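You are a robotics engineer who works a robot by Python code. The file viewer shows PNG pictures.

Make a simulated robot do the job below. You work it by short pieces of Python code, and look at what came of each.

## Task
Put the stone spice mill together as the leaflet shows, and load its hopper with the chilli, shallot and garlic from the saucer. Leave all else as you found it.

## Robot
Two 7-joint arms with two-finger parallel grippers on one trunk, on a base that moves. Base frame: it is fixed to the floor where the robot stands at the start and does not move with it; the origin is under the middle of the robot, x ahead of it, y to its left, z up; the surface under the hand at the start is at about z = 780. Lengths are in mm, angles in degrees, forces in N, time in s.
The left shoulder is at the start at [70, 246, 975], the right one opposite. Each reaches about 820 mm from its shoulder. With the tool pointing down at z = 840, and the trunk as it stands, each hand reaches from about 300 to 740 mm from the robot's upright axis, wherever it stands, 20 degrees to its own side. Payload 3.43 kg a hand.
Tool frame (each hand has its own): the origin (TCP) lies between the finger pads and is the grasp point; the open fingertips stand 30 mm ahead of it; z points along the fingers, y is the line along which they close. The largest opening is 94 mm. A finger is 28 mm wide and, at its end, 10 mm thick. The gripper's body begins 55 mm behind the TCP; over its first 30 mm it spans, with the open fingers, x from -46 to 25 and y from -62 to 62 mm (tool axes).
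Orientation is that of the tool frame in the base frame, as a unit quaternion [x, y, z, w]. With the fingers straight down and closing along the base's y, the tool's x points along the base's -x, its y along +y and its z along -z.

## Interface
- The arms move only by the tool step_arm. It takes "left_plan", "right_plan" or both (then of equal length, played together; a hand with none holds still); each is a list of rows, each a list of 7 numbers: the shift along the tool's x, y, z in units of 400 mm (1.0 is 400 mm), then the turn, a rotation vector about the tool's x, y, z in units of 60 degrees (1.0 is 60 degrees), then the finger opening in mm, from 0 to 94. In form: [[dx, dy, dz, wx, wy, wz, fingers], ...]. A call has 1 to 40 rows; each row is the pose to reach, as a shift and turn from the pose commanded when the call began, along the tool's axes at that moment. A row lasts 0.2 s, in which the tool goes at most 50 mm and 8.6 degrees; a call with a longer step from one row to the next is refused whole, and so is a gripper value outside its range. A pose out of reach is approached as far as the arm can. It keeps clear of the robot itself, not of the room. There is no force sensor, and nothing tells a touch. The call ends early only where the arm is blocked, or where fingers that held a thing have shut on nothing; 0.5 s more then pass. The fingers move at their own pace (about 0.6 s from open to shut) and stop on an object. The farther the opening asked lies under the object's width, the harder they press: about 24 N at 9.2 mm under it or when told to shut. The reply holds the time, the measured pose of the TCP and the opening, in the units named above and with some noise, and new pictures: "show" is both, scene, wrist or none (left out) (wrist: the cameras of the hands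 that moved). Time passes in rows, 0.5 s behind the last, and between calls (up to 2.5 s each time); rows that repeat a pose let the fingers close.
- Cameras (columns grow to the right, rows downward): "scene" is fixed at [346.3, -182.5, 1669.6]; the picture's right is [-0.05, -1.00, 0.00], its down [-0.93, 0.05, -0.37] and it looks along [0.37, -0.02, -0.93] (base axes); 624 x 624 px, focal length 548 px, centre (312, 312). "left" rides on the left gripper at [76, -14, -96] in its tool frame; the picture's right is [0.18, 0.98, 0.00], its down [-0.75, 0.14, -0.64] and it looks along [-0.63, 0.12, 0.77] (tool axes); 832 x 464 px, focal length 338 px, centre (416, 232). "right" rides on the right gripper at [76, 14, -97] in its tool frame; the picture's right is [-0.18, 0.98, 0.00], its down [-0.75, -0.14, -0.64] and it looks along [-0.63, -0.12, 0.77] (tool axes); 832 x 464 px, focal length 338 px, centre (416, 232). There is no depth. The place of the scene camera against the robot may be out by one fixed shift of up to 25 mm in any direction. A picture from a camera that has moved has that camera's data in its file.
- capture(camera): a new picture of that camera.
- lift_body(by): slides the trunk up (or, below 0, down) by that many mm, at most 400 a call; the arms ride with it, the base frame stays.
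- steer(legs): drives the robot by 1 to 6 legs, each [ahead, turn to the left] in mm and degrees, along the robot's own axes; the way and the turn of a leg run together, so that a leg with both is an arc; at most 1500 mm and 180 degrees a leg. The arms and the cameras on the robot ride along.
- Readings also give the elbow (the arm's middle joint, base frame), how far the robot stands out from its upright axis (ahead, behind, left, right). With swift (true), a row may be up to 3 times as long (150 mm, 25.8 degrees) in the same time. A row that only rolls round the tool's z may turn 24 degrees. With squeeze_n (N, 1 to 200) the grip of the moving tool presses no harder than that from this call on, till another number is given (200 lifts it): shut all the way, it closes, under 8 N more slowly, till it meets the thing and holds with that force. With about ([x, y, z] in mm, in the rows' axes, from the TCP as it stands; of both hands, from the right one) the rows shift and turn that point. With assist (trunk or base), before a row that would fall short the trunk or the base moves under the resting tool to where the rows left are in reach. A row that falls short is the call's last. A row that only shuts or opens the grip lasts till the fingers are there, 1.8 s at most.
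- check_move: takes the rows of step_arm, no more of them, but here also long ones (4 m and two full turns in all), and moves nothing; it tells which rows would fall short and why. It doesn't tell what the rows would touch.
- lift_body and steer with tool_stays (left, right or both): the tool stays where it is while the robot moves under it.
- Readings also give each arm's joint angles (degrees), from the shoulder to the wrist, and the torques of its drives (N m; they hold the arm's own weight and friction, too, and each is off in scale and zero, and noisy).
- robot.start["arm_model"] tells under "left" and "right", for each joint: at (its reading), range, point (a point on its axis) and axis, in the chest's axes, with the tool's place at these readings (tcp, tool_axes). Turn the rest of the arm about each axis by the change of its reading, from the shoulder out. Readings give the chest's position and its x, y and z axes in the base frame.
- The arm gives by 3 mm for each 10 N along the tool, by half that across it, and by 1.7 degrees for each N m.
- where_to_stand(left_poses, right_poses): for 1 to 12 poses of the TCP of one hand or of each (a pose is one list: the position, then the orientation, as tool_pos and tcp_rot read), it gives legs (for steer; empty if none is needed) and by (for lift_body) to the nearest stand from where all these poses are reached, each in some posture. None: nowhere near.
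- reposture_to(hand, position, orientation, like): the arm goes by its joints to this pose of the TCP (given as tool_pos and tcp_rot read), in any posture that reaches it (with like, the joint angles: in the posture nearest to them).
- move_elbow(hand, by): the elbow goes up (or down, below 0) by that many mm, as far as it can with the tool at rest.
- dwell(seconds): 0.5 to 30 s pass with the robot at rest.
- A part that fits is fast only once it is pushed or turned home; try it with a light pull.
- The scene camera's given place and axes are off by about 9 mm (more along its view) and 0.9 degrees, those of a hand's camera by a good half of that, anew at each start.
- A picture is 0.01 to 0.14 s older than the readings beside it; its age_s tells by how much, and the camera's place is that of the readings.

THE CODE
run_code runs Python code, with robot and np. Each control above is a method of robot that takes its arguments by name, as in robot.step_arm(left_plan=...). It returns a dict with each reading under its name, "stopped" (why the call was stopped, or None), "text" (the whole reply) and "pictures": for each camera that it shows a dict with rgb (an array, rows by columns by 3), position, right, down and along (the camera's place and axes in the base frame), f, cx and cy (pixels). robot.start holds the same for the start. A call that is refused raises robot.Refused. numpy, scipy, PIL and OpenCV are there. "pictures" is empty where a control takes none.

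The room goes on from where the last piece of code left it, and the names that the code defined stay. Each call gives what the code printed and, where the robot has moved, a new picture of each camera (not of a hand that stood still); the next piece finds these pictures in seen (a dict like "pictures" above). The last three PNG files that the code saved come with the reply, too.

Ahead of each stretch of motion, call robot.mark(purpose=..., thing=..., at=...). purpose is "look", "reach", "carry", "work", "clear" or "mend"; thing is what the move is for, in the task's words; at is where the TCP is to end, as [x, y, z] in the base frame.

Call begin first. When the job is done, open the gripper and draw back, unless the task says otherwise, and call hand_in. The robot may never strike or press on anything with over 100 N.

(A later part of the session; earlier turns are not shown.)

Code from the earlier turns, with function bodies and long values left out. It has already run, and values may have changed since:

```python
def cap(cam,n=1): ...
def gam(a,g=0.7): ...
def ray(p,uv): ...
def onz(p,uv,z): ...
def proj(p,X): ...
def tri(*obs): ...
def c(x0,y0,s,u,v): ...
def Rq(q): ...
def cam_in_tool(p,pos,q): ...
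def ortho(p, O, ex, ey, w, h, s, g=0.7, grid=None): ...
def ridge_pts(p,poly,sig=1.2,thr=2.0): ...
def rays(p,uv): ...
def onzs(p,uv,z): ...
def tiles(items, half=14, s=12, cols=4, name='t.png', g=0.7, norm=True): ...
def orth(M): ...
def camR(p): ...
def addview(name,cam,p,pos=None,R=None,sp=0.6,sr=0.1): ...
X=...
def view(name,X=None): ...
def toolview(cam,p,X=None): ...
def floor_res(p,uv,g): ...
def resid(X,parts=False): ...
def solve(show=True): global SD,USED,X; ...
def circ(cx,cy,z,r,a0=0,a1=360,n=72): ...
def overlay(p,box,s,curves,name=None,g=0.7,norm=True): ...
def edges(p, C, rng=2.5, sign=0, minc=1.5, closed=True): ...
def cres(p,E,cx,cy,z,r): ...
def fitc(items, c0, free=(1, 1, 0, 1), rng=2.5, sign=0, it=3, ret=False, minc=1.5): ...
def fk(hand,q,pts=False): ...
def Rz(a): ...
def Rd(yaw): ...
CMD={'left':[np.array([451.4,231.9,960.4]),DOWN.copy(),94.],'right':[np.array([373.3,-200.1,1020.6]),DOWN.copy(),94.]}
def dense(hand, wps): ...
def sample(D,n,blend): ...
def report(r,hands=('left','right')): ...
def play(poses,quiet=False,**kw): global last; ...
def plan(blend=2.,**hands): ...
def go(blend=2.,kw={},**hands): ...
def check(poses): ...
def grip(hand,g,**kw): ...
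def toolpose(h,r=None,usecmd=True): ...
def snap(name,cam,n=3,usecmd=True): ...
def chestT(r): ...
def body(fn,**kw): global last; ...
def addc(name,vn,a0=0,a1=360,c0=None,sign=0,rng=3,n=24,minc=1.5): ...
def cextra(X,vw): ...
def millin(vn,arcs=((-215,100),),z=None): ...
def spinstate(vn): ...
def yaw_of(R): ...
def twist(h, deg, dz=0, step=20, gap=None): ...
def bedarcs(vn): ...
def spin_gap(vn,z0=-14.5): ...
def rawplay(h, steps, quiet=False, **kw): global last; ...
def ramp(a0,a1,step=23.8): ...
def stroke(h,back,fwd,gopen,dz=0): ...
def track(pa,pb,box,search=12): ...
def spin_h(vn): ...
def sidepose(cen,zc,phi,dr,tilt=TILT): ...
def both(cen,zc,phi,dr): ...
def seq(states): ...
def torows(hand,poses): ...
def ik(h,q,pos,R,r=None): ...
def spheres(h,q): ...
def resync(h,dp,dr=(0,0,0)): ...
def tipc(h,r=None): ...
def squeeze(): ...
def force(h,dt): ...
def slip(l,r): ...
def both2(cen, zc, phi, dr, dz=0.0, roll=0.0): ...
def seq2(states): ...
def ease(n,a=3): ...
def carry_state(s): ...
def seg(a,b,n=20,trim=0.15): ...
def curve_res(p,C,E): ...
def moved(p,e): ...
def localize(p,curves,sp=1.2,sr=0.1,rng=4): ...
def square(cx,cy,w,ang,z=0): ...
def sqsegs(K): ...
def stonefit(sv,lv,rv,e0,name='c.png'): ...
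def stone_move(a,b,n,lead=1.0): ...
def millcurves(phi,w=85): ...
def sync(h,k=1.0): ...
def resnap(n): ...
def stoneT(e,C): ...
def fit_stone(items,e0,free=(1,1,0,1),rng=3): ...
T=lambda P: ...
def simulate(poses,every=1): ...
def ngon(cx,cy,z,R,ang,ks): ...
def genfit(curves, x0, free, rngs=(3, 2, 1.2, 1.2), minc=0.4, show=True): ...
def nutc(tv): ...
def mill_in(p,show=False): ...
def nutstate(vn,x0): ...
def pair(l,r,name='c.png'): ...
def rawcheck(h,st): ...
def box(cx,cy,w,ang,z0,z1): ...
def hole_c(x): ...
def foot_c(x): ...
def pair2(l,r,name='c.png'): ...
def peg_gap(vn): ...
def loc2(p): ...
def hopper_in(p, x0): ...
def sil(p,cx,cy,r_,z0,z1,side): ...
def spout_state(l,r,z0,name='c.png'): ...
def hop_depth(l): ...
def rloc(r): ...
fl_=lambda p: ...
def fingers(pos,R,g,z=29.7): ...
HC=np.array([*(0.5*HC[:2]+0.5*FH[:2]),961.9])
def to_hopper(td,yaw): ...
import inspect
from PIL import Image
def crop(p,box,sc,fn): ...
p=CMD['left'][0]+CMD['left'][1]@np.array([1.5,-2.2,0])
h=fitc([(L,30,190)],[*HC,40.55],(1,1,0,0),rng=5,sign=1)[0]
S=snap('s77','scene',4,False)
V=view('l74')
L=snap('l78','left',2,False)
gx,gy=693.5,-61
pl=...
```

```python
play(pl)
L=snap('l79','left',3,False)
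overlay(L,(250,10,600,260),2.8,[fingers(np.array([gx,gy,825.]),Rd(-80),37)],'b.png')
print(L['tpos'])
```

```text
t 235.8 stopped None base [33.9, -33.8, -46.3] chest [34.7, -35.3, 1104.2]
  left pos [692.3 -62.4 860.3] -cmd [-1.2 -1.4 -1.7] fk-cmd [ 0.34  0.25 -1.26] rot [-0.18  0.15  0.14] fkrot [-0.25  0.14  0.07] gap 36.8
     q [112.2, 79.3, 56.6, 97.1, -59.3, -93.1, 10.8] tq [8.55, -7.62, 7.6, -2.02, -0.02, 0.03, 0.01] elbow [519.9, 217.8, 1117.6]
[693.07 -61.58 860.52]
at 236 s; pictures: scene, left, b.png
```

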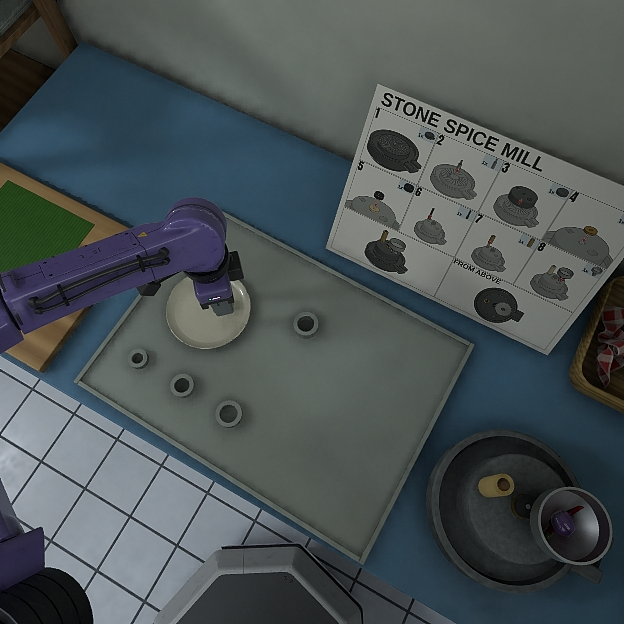

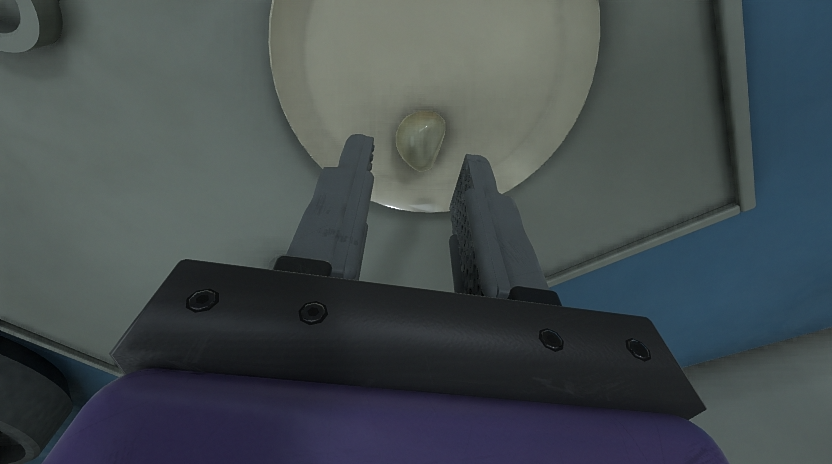

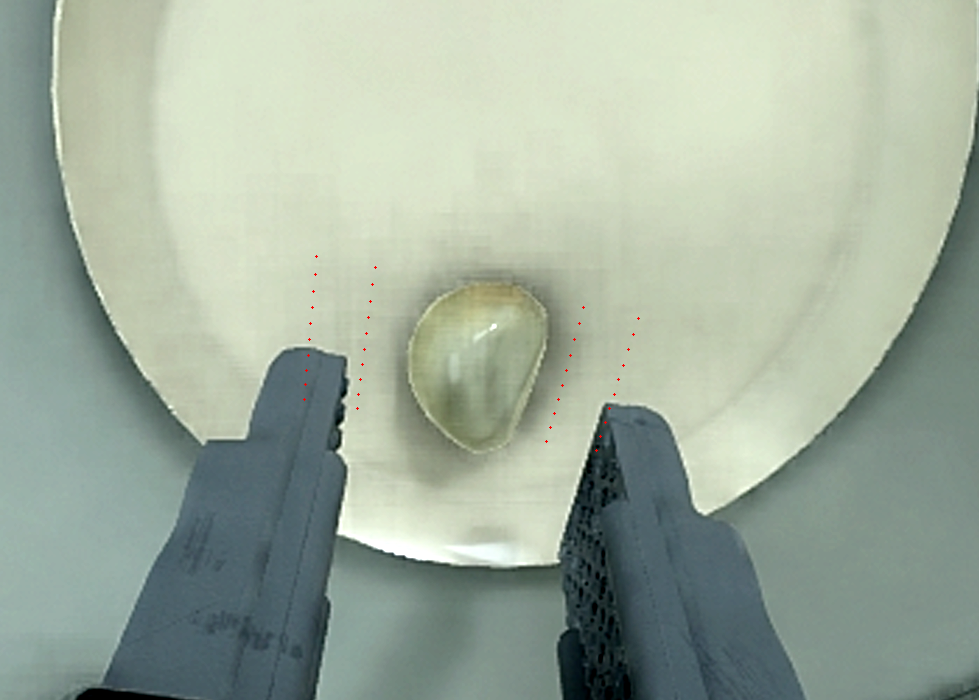

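```python
S=snap('s79','scene',4,False)
g=np.array([gx,gy,826.3])+Rd(-80)@np.array([0.5,2.2,0])
print(g)
robot.mark(purpose='reach',thing='garlic',at=[float(v) for v in g])
go(left=[(g,Rd(-81),37,12)])
grip('left',0,squeeze_n=10)
L=snap('l80','left',3,False)
overlay(L,(250,60,600,310),2.8,[],'b.png')
overlay(S,(500,460,624,590),7,[circ(*HC,961.9,40.55)],'c.png')
print(L['tpos'])
```

```text
[695.58 -60.13 826.3 ]
t 237.4 stopped None base [33.9, -33.8, -46.3] chest [34.6, -35.2, 1104.2]
  left pos [695.2 -59.1 827.7] -cmd [-0.38  1.03  1.4 ] fk-cmd [-0.39  0.92 -0.18] rot [-0.1   0.24  0.24] fkrot [-0.12  0.24  0.09] gap 36.8
     q [108.7, 77.7, 54.5, 95.3, -62.2, -86.2, 6.7] tq [8.42, -5.34, 7.15, -1.25, 0.01, -0.03, 0.08] elbow [523.2, 211.3, 1115.4]
t 238.5 stopped None base [33.9, -33.8, -46.3] chest [34.6, -35.3, 1104.2]
  left pos [695.3 -59.2 827.5] -cmd [-0.28  0.93  1.2 ] fk-cmd [ 0.24  0.9  -0.14] rot [-0.1   0.24  0.24] fkrot [-0.19  0.21  0.23] gap 22.6
     q [108.7, 77.7, 54.5, 95.2, -62.2, -86.1, 6.7] tq [8.72, -6.88, 7.3, -1.69, 0.14, -0.07, -0.03] elbow [521.2, 209.6, 1114.2]
[695.56 -59.21 826.83]
at 239 s; pictures: scene, left, b.png, c.png
```

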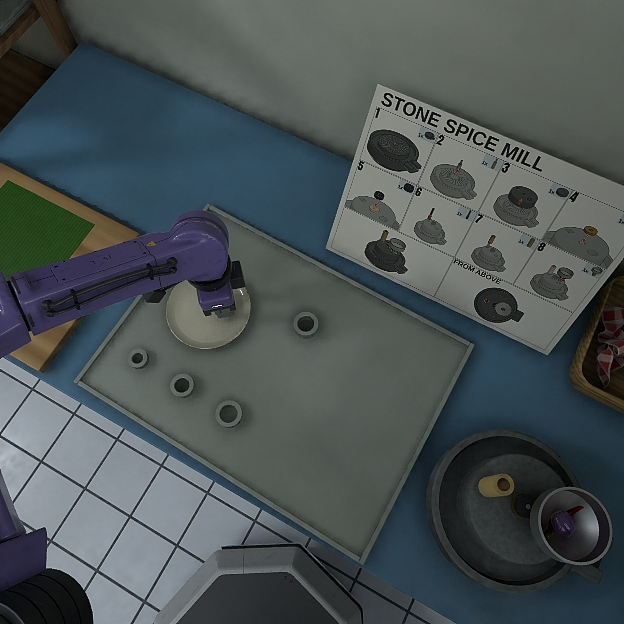

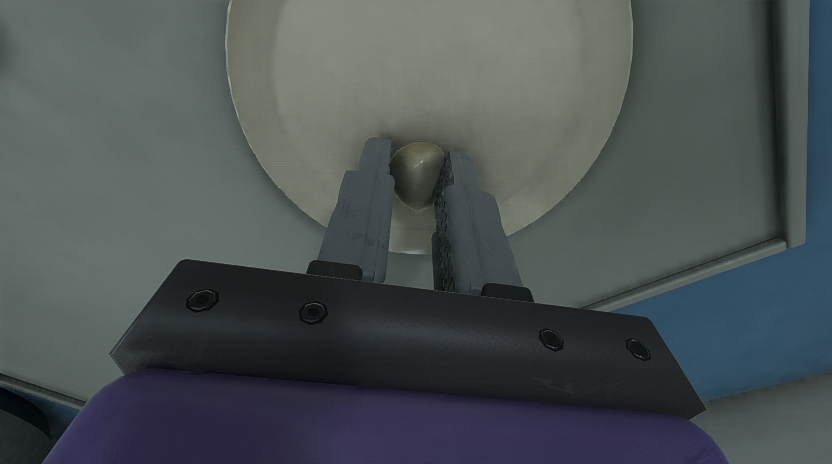

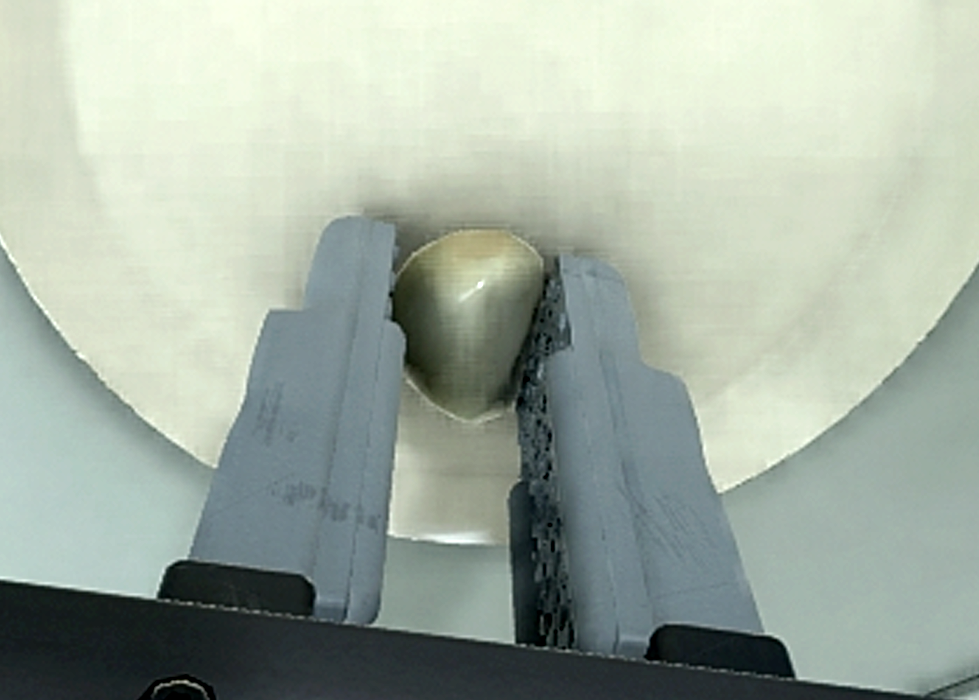

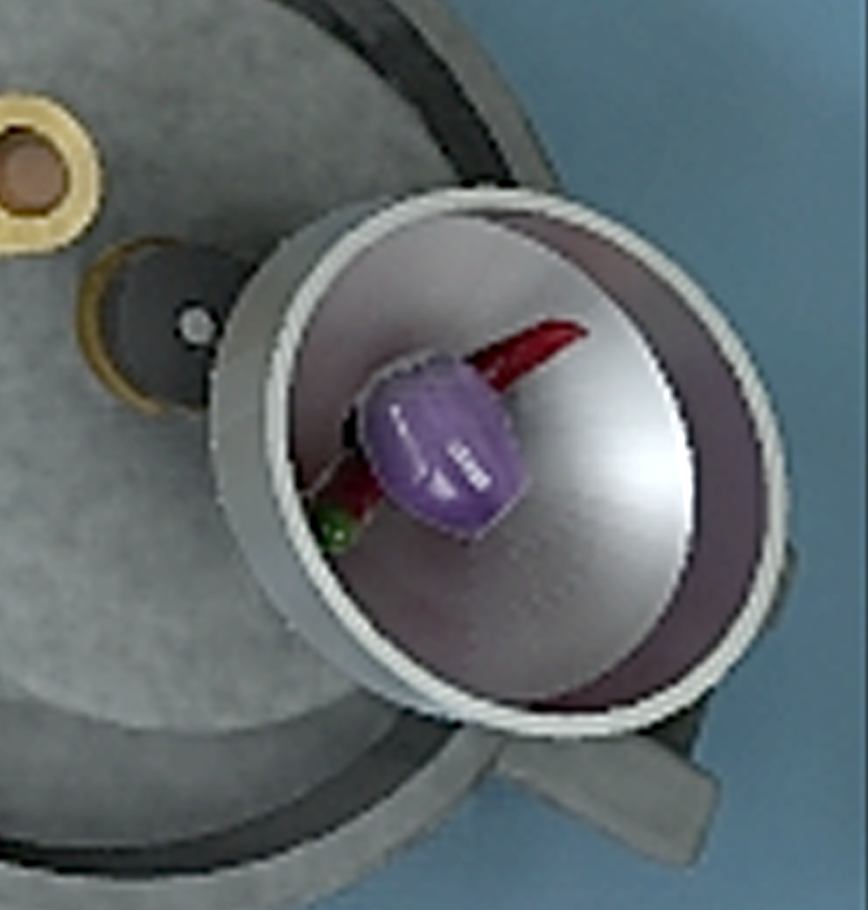

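```python
V=view('l78')
from scipy.optimize import least_squares
obs=[(V,(290+440/3.5,432/3.5)),(S,(500+445/7,460+445/7))]
f=lambda X: np.concatenate([proj(v,X[None])[0]-np.array(u) for v,u in obs])
rs=least_squares(f,np.array([*HC,932.])); print(rs.x, rs.fun, rs.x[:2]-HC[:2])
for v,w in ((V,(188/3.5,170/3.5)),(S,(160/7,185/7))):
    d=np.linalg.norm(rs.x-np.array(v['position'])); z=(rs.x-np.array(v['position']))@np.array(v['along'])
    print(d,z,[x*z/v['f'] for x in w])
SH=rs.x
YG=-85
HCm=np.array([316.6,-503.0])
tg=HCm+(Rd(YG)@np.array([-13,-3,0]))[:2]
print(tg)
for gp in (22.6,28):
    F=fingers(np.array([*tg,978.]),Rd(YG),gp); print(gp,np.linalg.norm(F[:,:2]-HCm,axis=1).max())
pl=to_hopper(tg,YG)
```

```text
Traceback (most recent call last):
  File "code104", line 5, in <module>
    rs=least_squares(f,np.array([*HC,932.])); print(rs.x, rs.fun, rs.x[:2]-HC[:2])
  File "code104", line 4, in <lambda>
    f=lambda X: np.concatenate([proj(v,X[None])[0]-np.array(u) for v,u in obs])
                                ~~~~^^^^^^^^^^^
  File "code5", line 11, in proj
    X=np.asarray(X,float)-p['position']
      ~~~~~~~~~~~~~~~~~~~^~~~~~~~~~~~~~
ValueError: operands could not be broadcast together with shapes (1,4) (3,)
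at 239 s; pictures: none, as the robot has not moved
```

```python
rs=least_squares(f,np.array([*HC[:2],932.])); print(rs.x, rs.fun, rs.x[:2]-HC[:2])
for v,w in ((V,(188/3.5,170/3.5)),(S,(160/7,185/7))):
    d=np.linalg.norm(rs.x-np.array(v['position'])); z=(rs.x-np.array(v['position']))@np.array(v['along'])
    print(d,z,[x*z/v['f'] for x in w])
SH=rs.x
YG=-85
HCm=np.array([316.6,-503.0])
tg=HCm+(Rd(YG)@np.array([-13,-3,0]))[:2]
print(tg)
for gp in (22.6,28):
    F=fingers(np.array([*tg,978.]),Rd(YG),gp); print(gp,np.linalg.norm(F[:,:2]-HCm,axis=1).max())
pl=to_hopper(tg,YG)
```

```text
[ 318.79 -502.18  931.19] [-0.    0.01 -0.01  0.01] [1.33 1.29]
198.60083123292438 189.10502126527948 [np.float64(30.0199661991349), np.float64(27.145714116239)]
803.2017773008482 689.159076908884 [np.float64(28.686973810734592), np.float64(33.169313468661876)]
[ 314.74 -516.21]
22.6 35.95469371306059
28 37.8318648760539
every row is in reach
1 clear 383 err 0.0 [109.  78.  55.  95. -62. -87.   7.] elbow [ 523.  211. 1116.]
23 clear 62 err 0.0 [ 110.  -19.   70.   38.  -23. -109.   50.] elbow [ 349. -182. 1186.]
least clearance 62
at 239 s; pictures: scene
```

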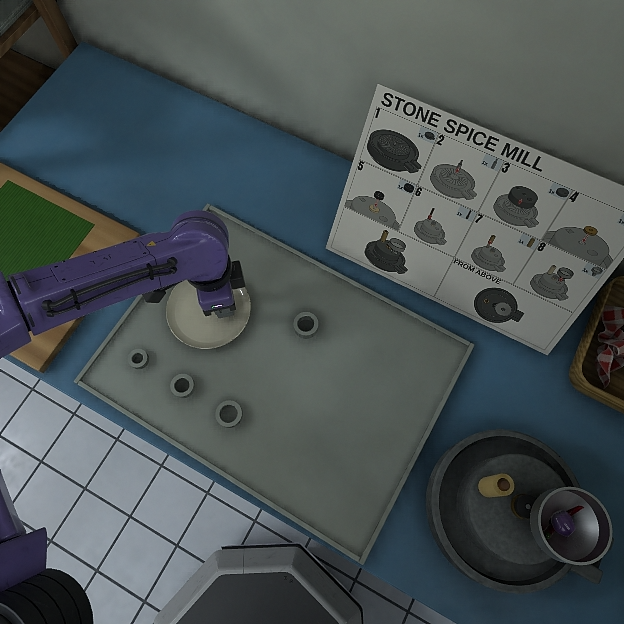

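```python
robot.mark(purpose='carry',thing='garlic',at=[float(tg[0]),float(tg[1]),978.0])
play(pl)
L=snap('l81','left',3,False)
h=fitc([(L,30,190)],[*HC,40.55],(1,1,0,0),rng=5,sign=1)[0]
print(h, L['tR'].T@(h[:3]-L['tpos']), L['tpos'])
pp=L['tpos'].copy(); pp[2]=991.6
overlay(L,(280,0,560,250),3.5,[circ(*h),fingers(pp,L['tR'],28)],'b.png')
for gp in (22.6,28):
    F=fingers(pp,L['tR'],gp); print(gp,np.linalg.norm(F[:,:2]-h[:2],axis=1).max())
```

```text
t 240.9 stopped stopped in row 8 (left hand): the held thing left the tool; the commanded pose is now the measured one base [33.9, -33.8, -46.3] chest [34.8, -35.3, 1105.5]
  left pos [ 601.2 -170.6  943.5] -cmd [286.46 345.61 -64.5 ] fk-cmd [288.41 345.87 -64.51] rot [0.07 0.25 3.03] fkrot [0.07 0.24 3.01] gap 0.1
     q [116.3, 65.4, 63.5, 105.4, -48.1, -102.7, 33.7] tq [10.68, -6.43, 7.2, -3.05, 0.22, 0.02, 0.03] elbow [538.2, 154.9, 1159.9]
time: 240.9
left_tool_pos: [601.2, -170.6, 943.5]
left_tcp_rot: [0.656, 0.755, -0.001, -0.002]
left_finger_gap: 0.1
left_joint angles: [116.3, 65.4, 63.5, 105.4, -48.1, -102.7, 33.7]
left_joint torques: [10.68, -6.43, 7.2, -3.05, 0.22, 0.02, 0.03]
left_elbow: [538.2, 154.9, 1159.9]
right_tool_pos: [182.2, -579.4, 962.8]
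right_tcp_rot: [-0.299, 0.939, 0.054, 0.164]
right_finger_gap: 94.0
right_joint angles: [99.1, 68.8, 85.3, 105.4, -43.2, -94.3, -18.1]
right_joint torques: [10.91, -0.63, 7.74, -0.33, 0.12, 0.35, -0.07]
right_elbow: [-194.9, -529.6, 1124.3]
left joints allow a turn about the tool's z of: [210.0, -220.0]
trunk travel left (down, up): [-686.0, 154.0]
robot x, y, heading: [33.9, -33.8, -46.3]
stands out: [559.0, 272.0, 572.0, 573.0]
chest position: [34.8, -35.3, 1105.5]
chest axes: [[0.687, -0.7267, -0.0002], [0.7267, 0.687, -0.0003], [0.0004, 0.0001, 1.0]]
stopped in row 8 (left hand): the held thing left the tool; the commanded pose is now the measured one
Traceback (most recent call last):
  File "code106", line 2, in <module>
    play(pl)
    ~~~~^^^^
  File "code13", line 36, in play
    if r['stopped']: print(r['text']); raise RuntimeError('stopped: '+str(r['stopped']))
                                       ^^^^^^^^^^^^^^^^^^^^^^^^^^^^^^^^^^^^^^^^^^^^^^^^^
RuntimeError: stopped: stopped in row 8 (left hand): the held thing left the tool; the commanded pose is now the measured one
at 241 s; pictures: scene, left
```

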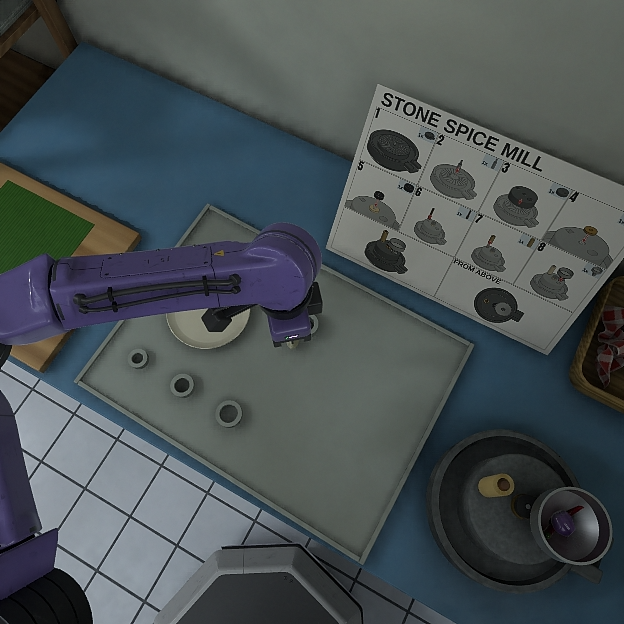

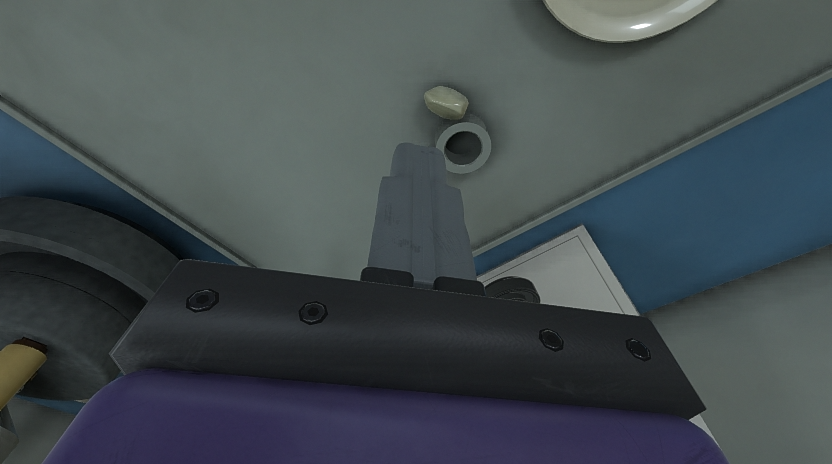

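```python
L=snap('l82','left',5,False); S=snap('s82','scene',5,False)
overlay(L,(390,50,530,190),7,[],'b.png')
overlay(S,(260,300,340,380),10,[],'c.png')
print(L['tpos'],CMD['left'])
```

```text
[ 602.18 -170.47  943.49] [array([ 314.74, -516.21, 1008.  ]), array([[-0.09,  1.  ,  0.  ],
       [ 1.  ,  0.09,  0.  ],
       [ 0.  ,  0.  , -1.  ]]), 0.0]
at 241 s; pictures: b.png, c.png
```

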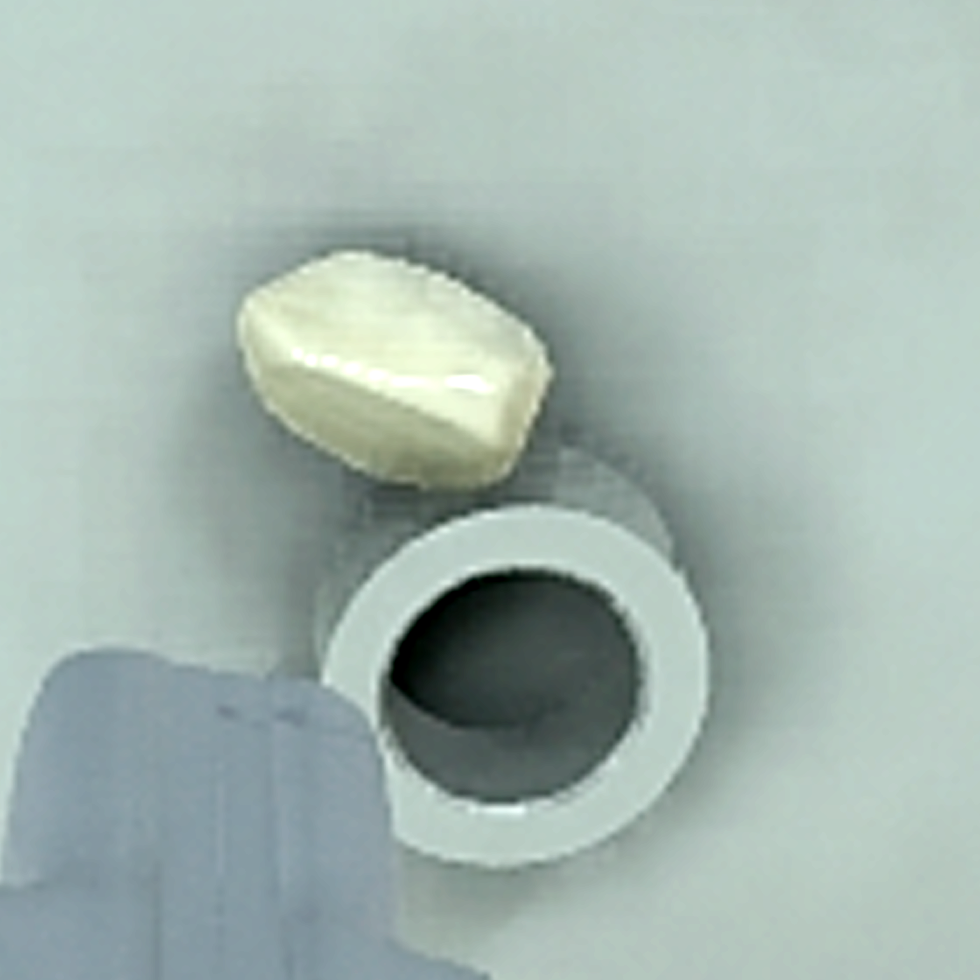

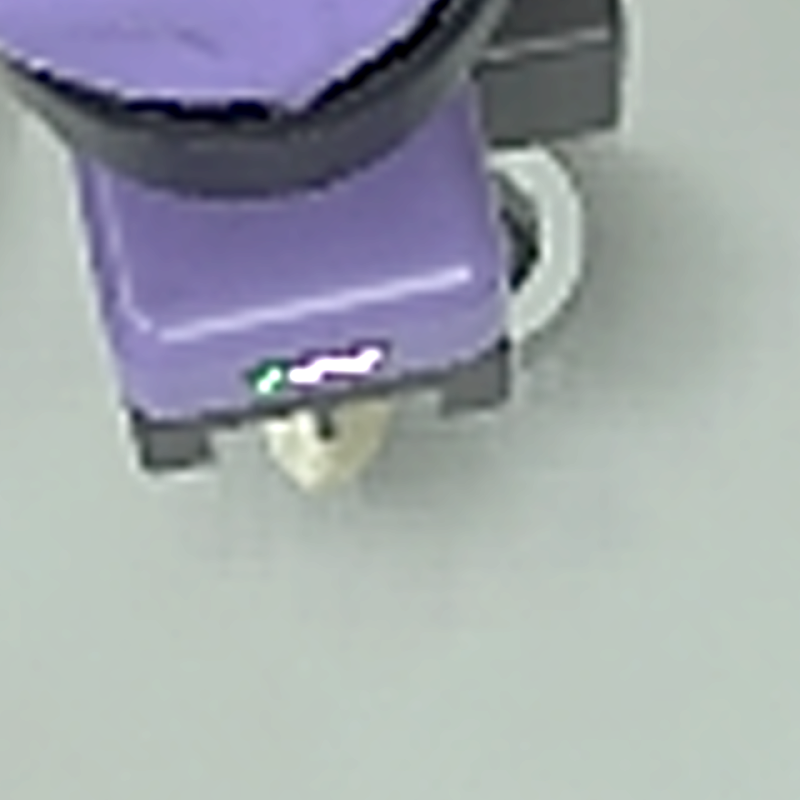

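```python
CMD['left']=[L['tpos'].copy(),L['tR'].copy(),0.0]
import types
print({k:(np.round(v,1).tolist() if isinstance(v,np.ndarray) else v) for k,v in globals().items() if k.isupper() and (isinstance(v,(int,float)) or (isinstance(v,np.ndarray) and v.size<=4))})
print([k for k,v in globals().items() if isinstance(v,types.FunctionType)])
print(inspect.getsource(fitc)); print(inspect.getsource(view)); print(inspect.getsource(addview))
```

```text
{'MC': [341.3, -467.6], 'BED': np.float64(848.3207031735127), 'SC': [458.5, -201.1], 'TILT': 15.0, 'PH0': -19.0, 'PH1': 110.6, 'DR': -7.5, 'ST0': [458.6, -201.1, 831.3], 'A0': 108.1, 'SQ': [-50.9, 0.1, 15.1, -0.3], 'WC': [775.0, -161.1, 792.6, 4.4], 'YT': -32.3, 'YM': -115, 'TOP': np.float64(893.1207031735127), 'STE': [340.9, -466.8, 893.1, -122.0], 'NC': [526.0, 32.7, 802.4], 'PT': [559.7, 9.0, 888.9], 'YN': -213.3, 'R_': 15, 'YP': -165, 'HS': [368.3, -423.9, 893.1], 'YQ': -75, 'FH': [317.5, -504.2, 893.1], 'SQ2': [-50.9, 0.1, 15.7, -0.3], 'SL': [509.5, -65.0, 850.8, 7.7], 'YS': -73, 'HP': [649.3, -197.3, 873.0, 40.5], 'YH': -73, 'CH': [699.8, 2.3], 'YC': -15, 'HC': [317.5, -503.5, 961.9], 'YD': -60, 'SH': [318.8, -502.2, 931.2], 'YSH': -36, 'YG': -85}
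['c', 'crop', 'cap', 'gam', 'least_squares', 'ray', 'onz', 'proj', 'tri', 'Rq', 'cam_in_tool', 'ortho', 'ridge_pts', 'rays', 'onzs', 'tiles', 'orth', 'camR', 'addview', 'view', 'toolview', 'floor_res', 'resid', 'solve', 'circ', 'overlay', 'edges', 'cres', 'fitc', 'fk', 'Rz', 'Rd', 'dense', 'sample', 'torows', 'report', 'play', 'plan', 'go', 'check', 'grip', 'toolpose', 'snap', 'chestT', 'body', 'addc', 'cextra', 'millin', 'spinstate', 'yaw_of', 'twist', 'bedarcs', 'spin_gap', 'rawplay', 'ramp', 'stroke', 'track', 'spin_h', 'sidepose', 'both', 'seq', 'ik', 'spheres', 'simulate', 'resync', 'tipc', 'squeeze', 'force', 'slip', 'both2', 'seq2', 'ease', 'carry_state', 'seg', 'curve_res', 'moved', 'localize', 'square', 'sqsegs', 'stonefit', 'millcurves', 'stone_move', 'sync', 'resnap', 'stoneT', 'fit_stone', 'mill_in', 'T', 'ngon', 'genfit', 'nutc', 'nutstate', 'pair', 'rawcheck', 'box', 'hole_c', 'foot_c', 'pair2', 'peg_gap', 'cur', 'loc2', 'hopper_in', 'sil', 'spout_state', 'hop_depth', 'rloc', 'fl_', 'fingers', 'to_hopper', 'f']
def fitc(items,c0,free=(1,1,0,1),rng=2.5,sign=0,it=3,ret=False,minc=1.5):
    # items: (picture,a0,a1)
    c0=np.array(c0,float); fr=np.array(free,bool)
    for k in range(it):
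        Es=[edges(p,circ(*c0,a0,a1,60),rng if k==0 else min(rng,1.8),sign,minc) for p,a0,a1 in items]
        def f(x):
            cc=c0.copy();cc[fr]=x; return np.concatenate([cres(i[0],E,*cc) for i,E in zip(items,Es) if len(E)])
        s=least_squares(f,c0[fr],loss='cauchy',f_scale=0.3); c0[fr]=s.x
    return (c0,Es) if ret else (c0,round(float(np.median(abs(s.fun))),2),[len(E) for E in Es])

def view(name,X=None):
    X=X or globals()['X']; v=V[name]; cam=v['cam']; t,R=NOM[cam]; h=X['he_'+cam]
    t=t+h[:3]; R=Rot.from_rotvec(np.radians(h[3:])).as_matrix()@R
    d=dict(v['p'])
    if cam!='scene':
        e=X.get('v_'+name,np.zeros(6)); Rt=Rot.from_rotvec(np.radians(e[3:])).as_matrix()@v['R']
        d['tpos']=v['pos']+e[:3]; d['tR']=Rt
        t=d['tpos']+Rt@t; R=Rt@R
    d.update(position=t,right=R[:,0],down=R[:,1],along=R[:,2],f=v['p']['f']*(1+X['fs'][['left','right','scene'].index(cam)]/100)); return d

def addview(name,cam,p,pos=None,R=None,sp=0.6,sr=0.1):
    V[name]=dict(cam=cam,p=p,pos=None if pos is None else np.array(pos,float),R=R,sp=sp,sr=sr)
at 241 s; pictures: none, as the robot has not moved
```

```python
print({k:np.round(v,2) for k,v in X.items() if not k.startswith('v_')})
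S79=obs[1][0]
ro=fitc([(L,0,360),(S79,0,360)],[649.3,-197.3,810,19],(1,1,1,1),rng=4); print(ro)
ri=fitc([(L,0,360),(S79,0,360)],[*ro[0][:3],12],(1,1,1,1),rng=3); print(ri)
overlay(L,(390,50,530,190),7,[circ(*ro[0]),circ(*ri[0]),circ(*ro[0][:2],788,ro[0][3])],'b.png')
for z in (792,798,804,810):
    print(z,[onz(L,(390+u/7,50+v/7),z).round(1)[:2] for u,v in ((240,320),(530,420),(360,250),(430,490),(395,370))])
```

```text
{'he_left': array([-2.39,  0.82, -2.51,  0.03,  0.23, -0.06]), 'he_right': array([ 1.03,  0.33,  4.84, -0.02,  0.15,  0.38]), 'he_scene': array([ 2.59, -9.02,  1.67,  0.36,  1.1 , -0.74]), 'fs': array([0.05, 0.07, 0.15]), 'grid': array([-32.29, 159.78, -16.83,   7.74]), 'fing': array([13.69, 47.51, 29.9 ]), 'bolt': array([ 24.05, -63.33,  21.52,  39.27]), 'p_cap': array([525.22,  32.71, 802.86]), 'p_washer': array([ 774.43, -161.02,  792.91]), 'p_spin_top': array([610.49,  83.51, 852.61]), 'p_peg_top': array([559.71,   8.97, 888.87]), 'p_traycorner': array([579.78, 188.65, 790.65]), 'p_sq': array([ 474.75, -249.58,  830.19]), 'p_stub': array([ 340.33, -467.95,  862.46]), 'p_shallot': array([660.  , -37.99, 798.33]), 'c_bed': array([ 341.3 , -467.6 ,  848.32,   69.99]), 'c_rim': array([ 341.26, -467.59,  843.44,   99.75]), 'c_wash': array([ 774.32, -160.83,  793.15,    4.4 ]), 'c_hole': array([ 458.03, -200.89,  832.15,    8.24]), 'c_stone': array([ 458.02, -200.89,  828.76,   70.12]), 'c_nut': array([525.26,  32.78, 802.91,   4.06]), 'c_sleeve': array([509.53, -64.97, 850.83,   7.65])}
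(array([ 649.44, -194.69,  815.08,   16.88]), 0.35, [44, 50])
(array([ 648.61, -196.59,  806.27,   13.75]), 0.12, [60, 60])
792 [array([ 609.6, -173.8]), array([ 642. , -173.6]), array([ 618.7, -163.4]), array([ 634.9, -184. ]), array([ 626.6, -173.4])]
798 [array([ 608.8, -172. ]), array([ 640.5, -171.8]), array([ 617.8, -161.9]), array([ 633.6, -182. ]), array([ 625.4, -171.6])]
804 [array([ 608.1, -170.2]), array([ 639. , -170.1]), array([ 616.8, -160.3]), array([ 632.2, -179.9]), array([ 624.3, -169.8])]
810 [array([ 607.4, -168.4]), array([ 637.5, -168.3]), array([ 615.9, -158.8]), array([ 630.9, -177.9]), array([ 623.1, -168.1])]
at 241 s; pictures: b.png
```

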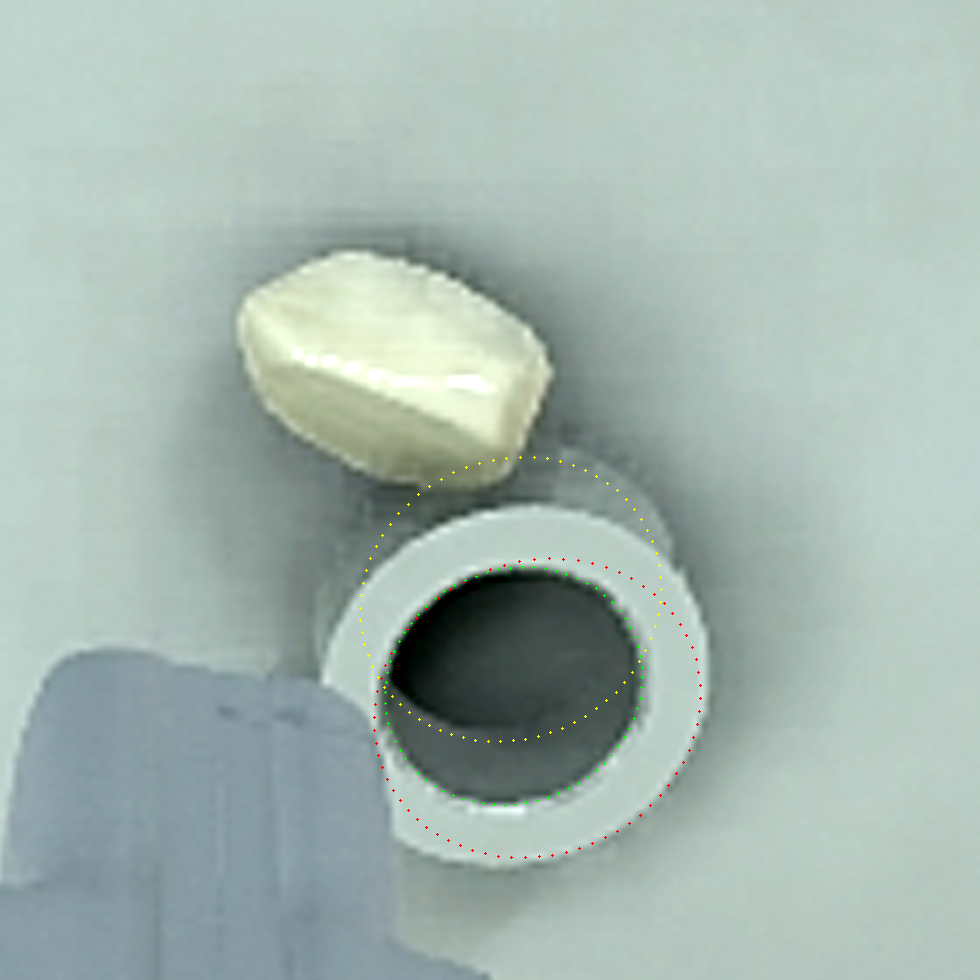

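```python
ro=fitc([(L,0,360),(S79,0,360)],[*ri[0][:3],20.7],(1,1,1,1),rng=2); print(ro)
cs=[circ(*ri[0][:2],z,ri[0][3],-130,-50,20) for z in (784,787,790)]+[circ(*ri[0][:2],z,ro[0][3],20,100,20) for z in (784,787,790)]
overlay(L,(425,100,505,180),12,cs,'b.png')
im=ortho(L,[595,-145,797],[1,0,0],[0,-1,0],80,80,12,grid=10)
Image.fromarray(im).save('a.png')
print(L['position'])
```

```text
(array([ 648.8 , -196.87,  806.78,   20.75]), 0.1, [51, 60])
[ 579.27  -99.53 1042.18]
at 241 s; pictures: b.png, a.png
```

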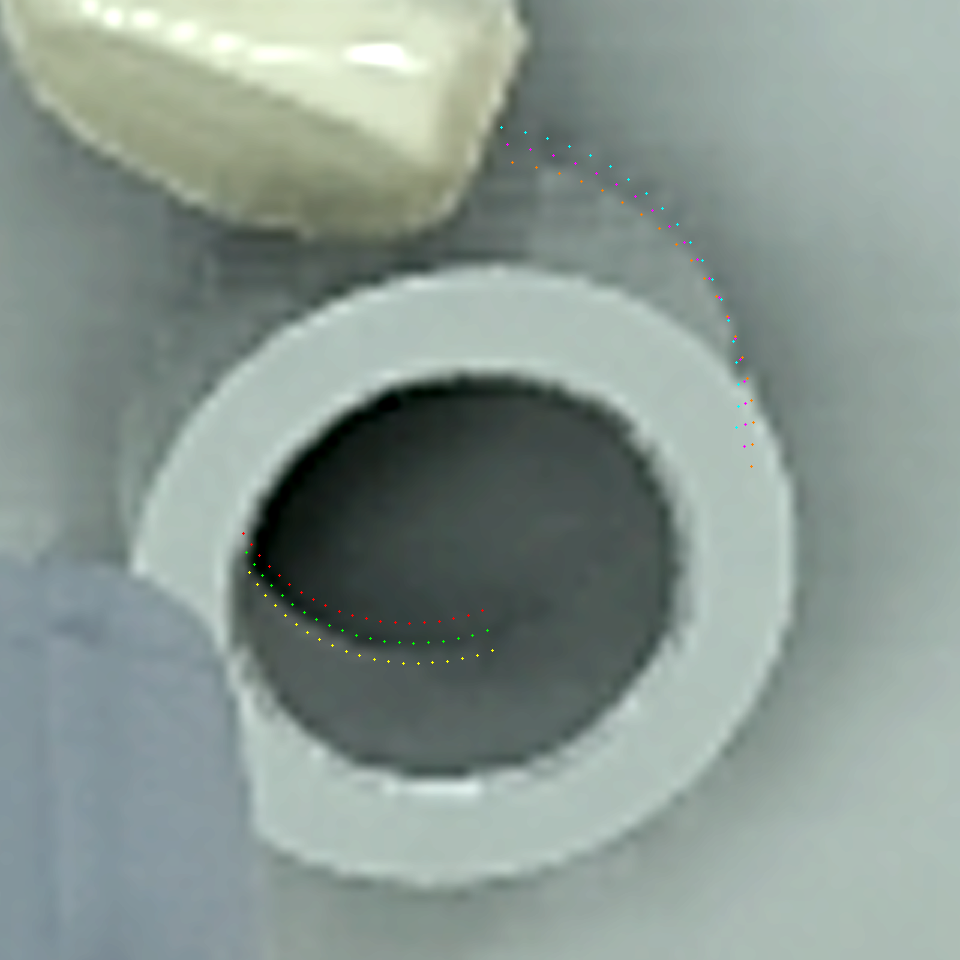

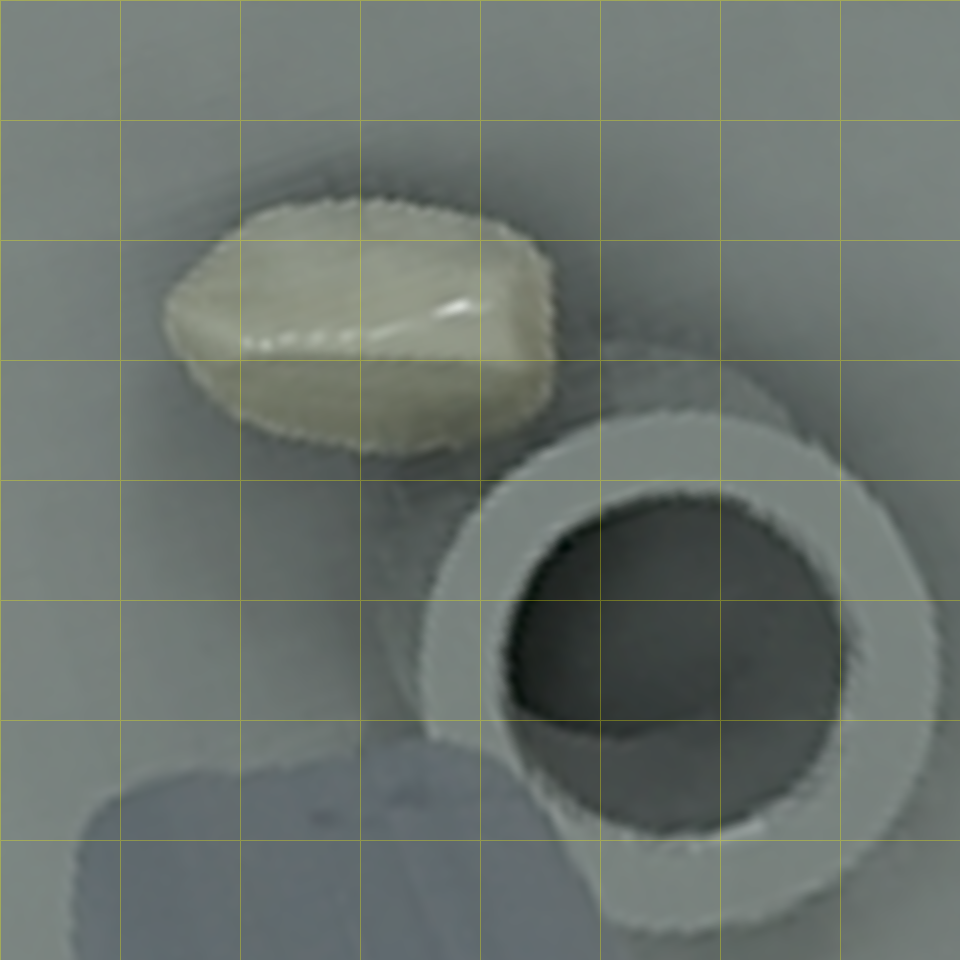

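```python
print(tri((S,(291.7,348.8)),(L,(390+238/7,50+320/7))))
STD=np.array([648.8,-196.8,806.6,20.75])
L82=L;S82=S
gh=np.array([623.5,-160.5,853.]); YG2=-87
robot.mark(purpose='mend',thing='garlic',at=[623.5,-160.5,821.0])
pl=plan(left=[(gh+[-3,-1,25],Rd(YG2),44,26),(gh,None,44,14)],blend=1.5); check(pl)
play(pl)
L=snap('l83','left',5,False); S=snap('s83','scene',4,False)
print(L['tpos'])
ro=fitc([(L,0,360)],STD,(1,1,0,0),rng=3); print(ro)
overlay(L,(320,90,560,270),4.2,[circ(*ro[0]),fingers(L['tpos']*[1,1,0]+[0,0,836.3],L['tR'],44)],'b.png')
```

```text
(array([ 608.22, -170.79,  802.54]), [0.1, 0.1])
every row is in reach
t 242.5 stopped None base [33.9, -33.8, -46.3] chest [34.5, -35.4, 1105.6]
  left pos [ 624.7 -159.6  853. ] -cmd [1.2 0.9 0. ] fk-cmd [1.49 0.18 0.42] rot [-0.08 -0.08 -0.08] fkrot [-0.17 -0.05 -0.12] gap 44.3
     q [106.8, 65.4, 59.8, 101.7, -60.3, -88.0, 19.2] tq [9.94, -3.45, 7.16, -1.22, 0.01, 0.0, 0.03] elbow [542.7, 152.0, 1130.7]
[ 624.85 -159.96  853.21]
(array([ 649.57, -196.34,  806.6 ,   20.75]), 0.1, [51])
at 242 s; pictures: scene, left, b.png
```

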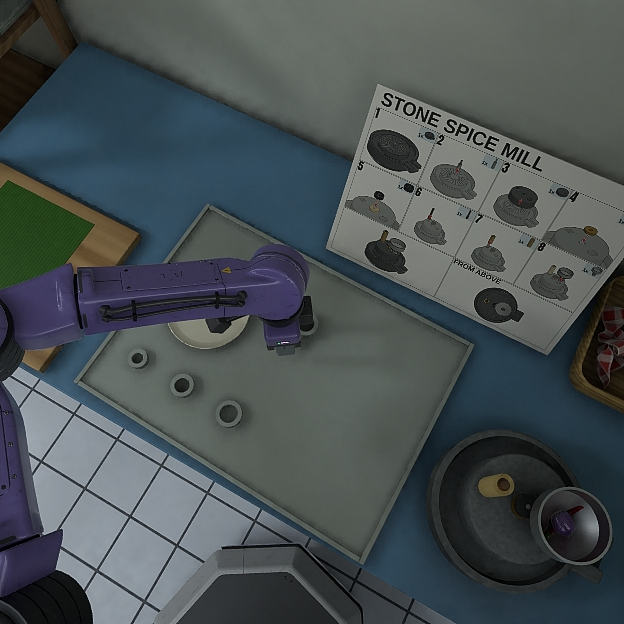

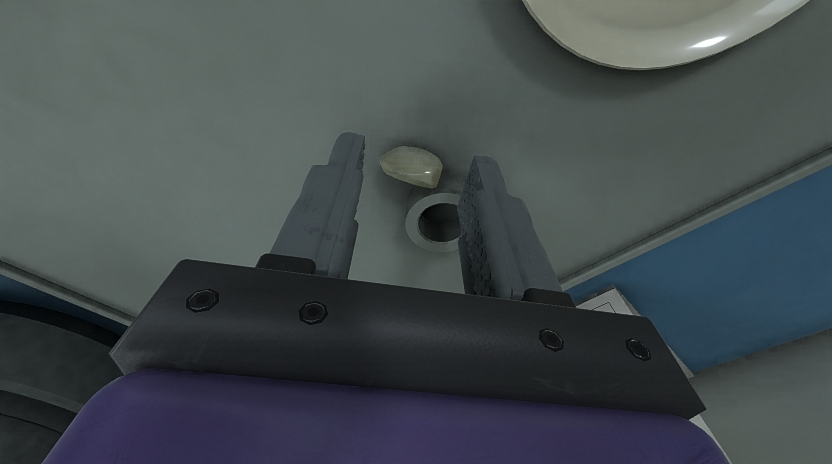

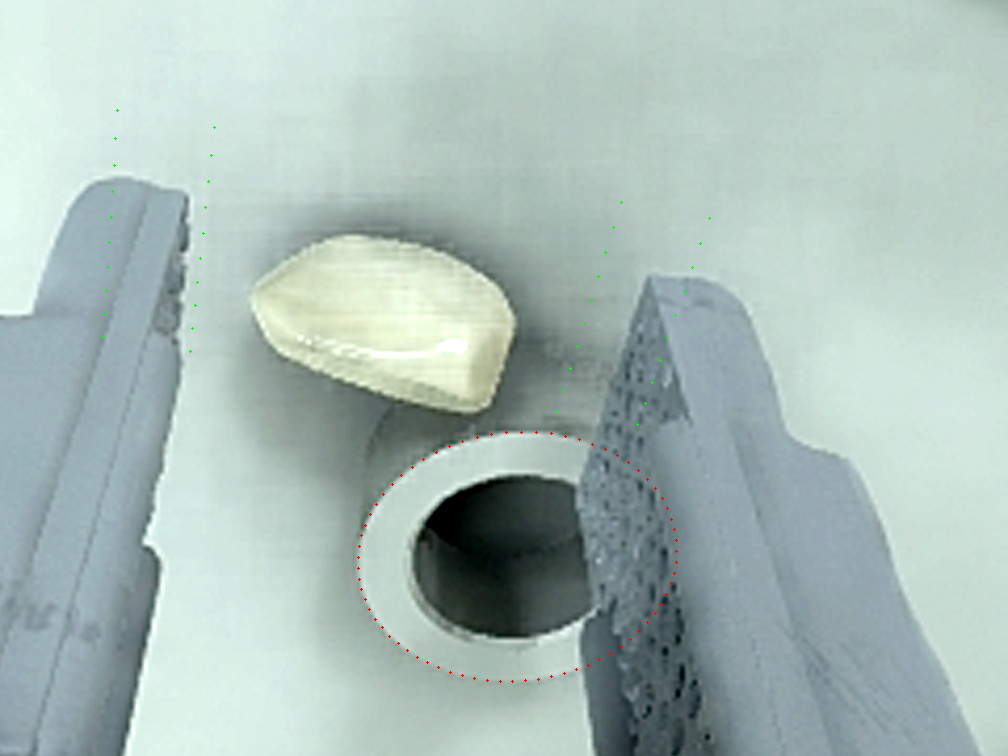

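```python
Lc=dict(L); Lc['position']=L['position']-[0.77,0.46,0]
for n,a,b in (('tip',(238,320),(251,297)),('root+y',(552,372),(517,325)),('ridge root',(490,440),(468,398)),('shoulder',(340,252),(335,237)),('ridge tip',(285,360),(290,345))):
    P,e=tri((L82,(390+a[0]/7,50+a[1]/7)),(Lc,(320+b[0]/4.2,90+b[1]/4.2))); print(n,P.round(1),e, (L['tR'].T@(P+[0.77,0.46,0]-L['tpos'])).round(1))
F=fingers(L['tpos']*[1,1,0]+[0,0,836.3],L['tR'],44)
for gp in (44,38,32,28):
    F=fingers(L['tpos']*[1,1,0]+[0,0,836.3],L['tR'],gp); print(gp,(np.linalg.norm(F[:,:2]-ro[0][:2],axis=1)-20.75).min())
print(L['tR'].T@(ro[0][:3]-L['tpos']))
cs=[circ(*ro[0][:2],z,13.75,-130,-50,20) for z in (786,788,790)]
overlay(L,(370,135,480,255),8,cs,'b.png')
```

```text
tip [ 608.8 -172.8  795.3] [0.2, 0.2] [-11.4 -16.   57.9]
root+y [ 640.  -165.9  800.7] [0.0, 0.0] [-6.2 15.5 52.5]
ridge root [ 634.8 -171.3  810.3] [0.3, 0.3] [-11.4  10.1  43. ]
shoulder [ 617.1 -164.5  791.2] [0.1, 0.1] [-3.6 -7.2 62. ]
ridge tip [ 613.7 -172.1  805.4] [0.3, 0.3] [-11.1 -11.   47.9]
44 3.280625615490113
38 3.5684180602384963
32 3.4763964583007017
28 3.2956780030047774
[-37.48  22.8   46.72]
at 242 s; pictures: b.png
```

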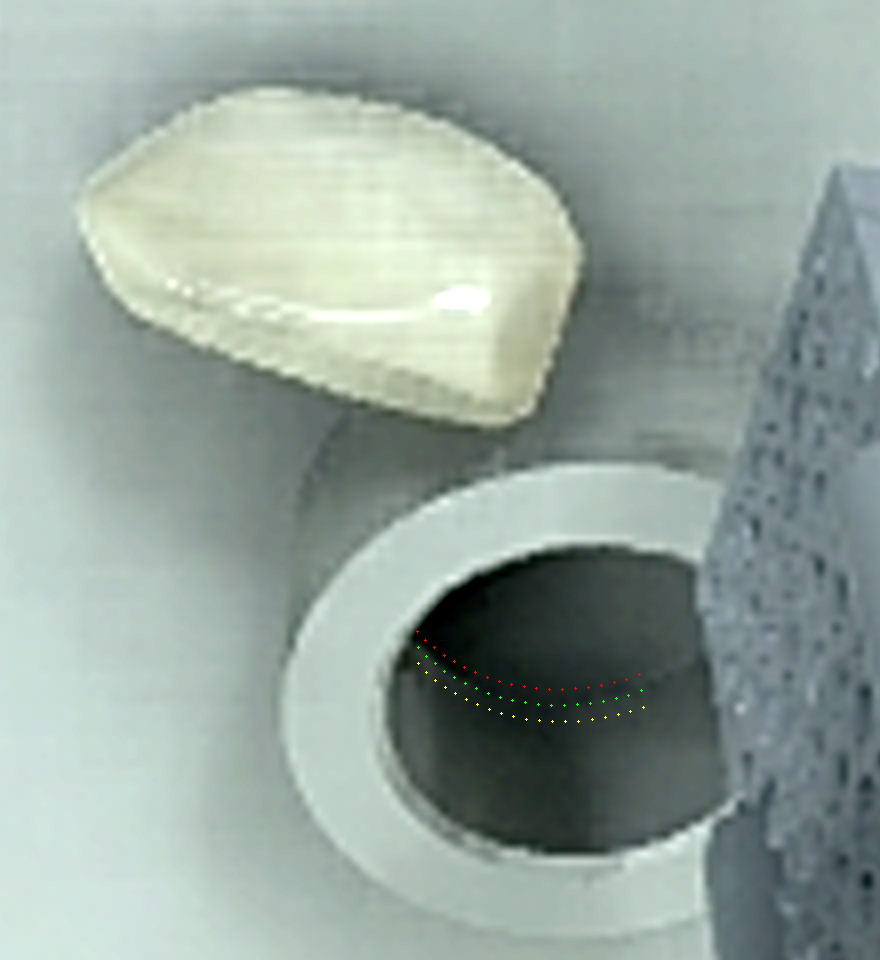

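```python
L83=L
sync('left',1.0)
q=L['tpos']+L['tR']@np.array([-1.6,0,0]); print(q, CMD['left'][0])
go(left=[([q[0],q[1],837.8],Rd(-86),41,9)])
L=snap('l84','left',4,False)
ro=fitc([(L,0,360)],STD,(1,1,0,0),rng=3); print(ro, L['tpos'])
print(L['tR'].T@(ro[0][:3]-L['tpos']))
overlay(L,(320,110,560,290),4.2,[circ(*ro[0]),fingers(L['tpos'],L['tR'],41)],'b.png')
```

```text
[ 624.93 -161.56  853.22] [ 624.85 -159.96  853.21]
t 243.7 stopped None base [33.9, -33.8, -46.3] chest [34.5, -35.5, 1105.0]
  left pos [ 624.4 -162.8  837.5] -cmd [-0.53 -1.24 -0.3 ] fk-cmd [-0.01  0.04 -0.55] rot [-0.08 -0.08 -0.35] fkrot [-0.04  0.04 -0.26] gap 41.2
     q [103.8, 64.8, 60.8, 100.8, -62.1, -86.2, 19.5] tq [9.99, -3.79, 7.12, -1.86, -0.04, 0.05, 0.0] elbow [544.6, 148.9, 1124.4]
(array([ 649.39, -196.78,  806.6 ,   20.75]), 0.19, [44]) [ 624.66 -162.16  837.38]
[-36.11  22.44  30.82]
at 244 s; pictures: scene, left, b.png
```

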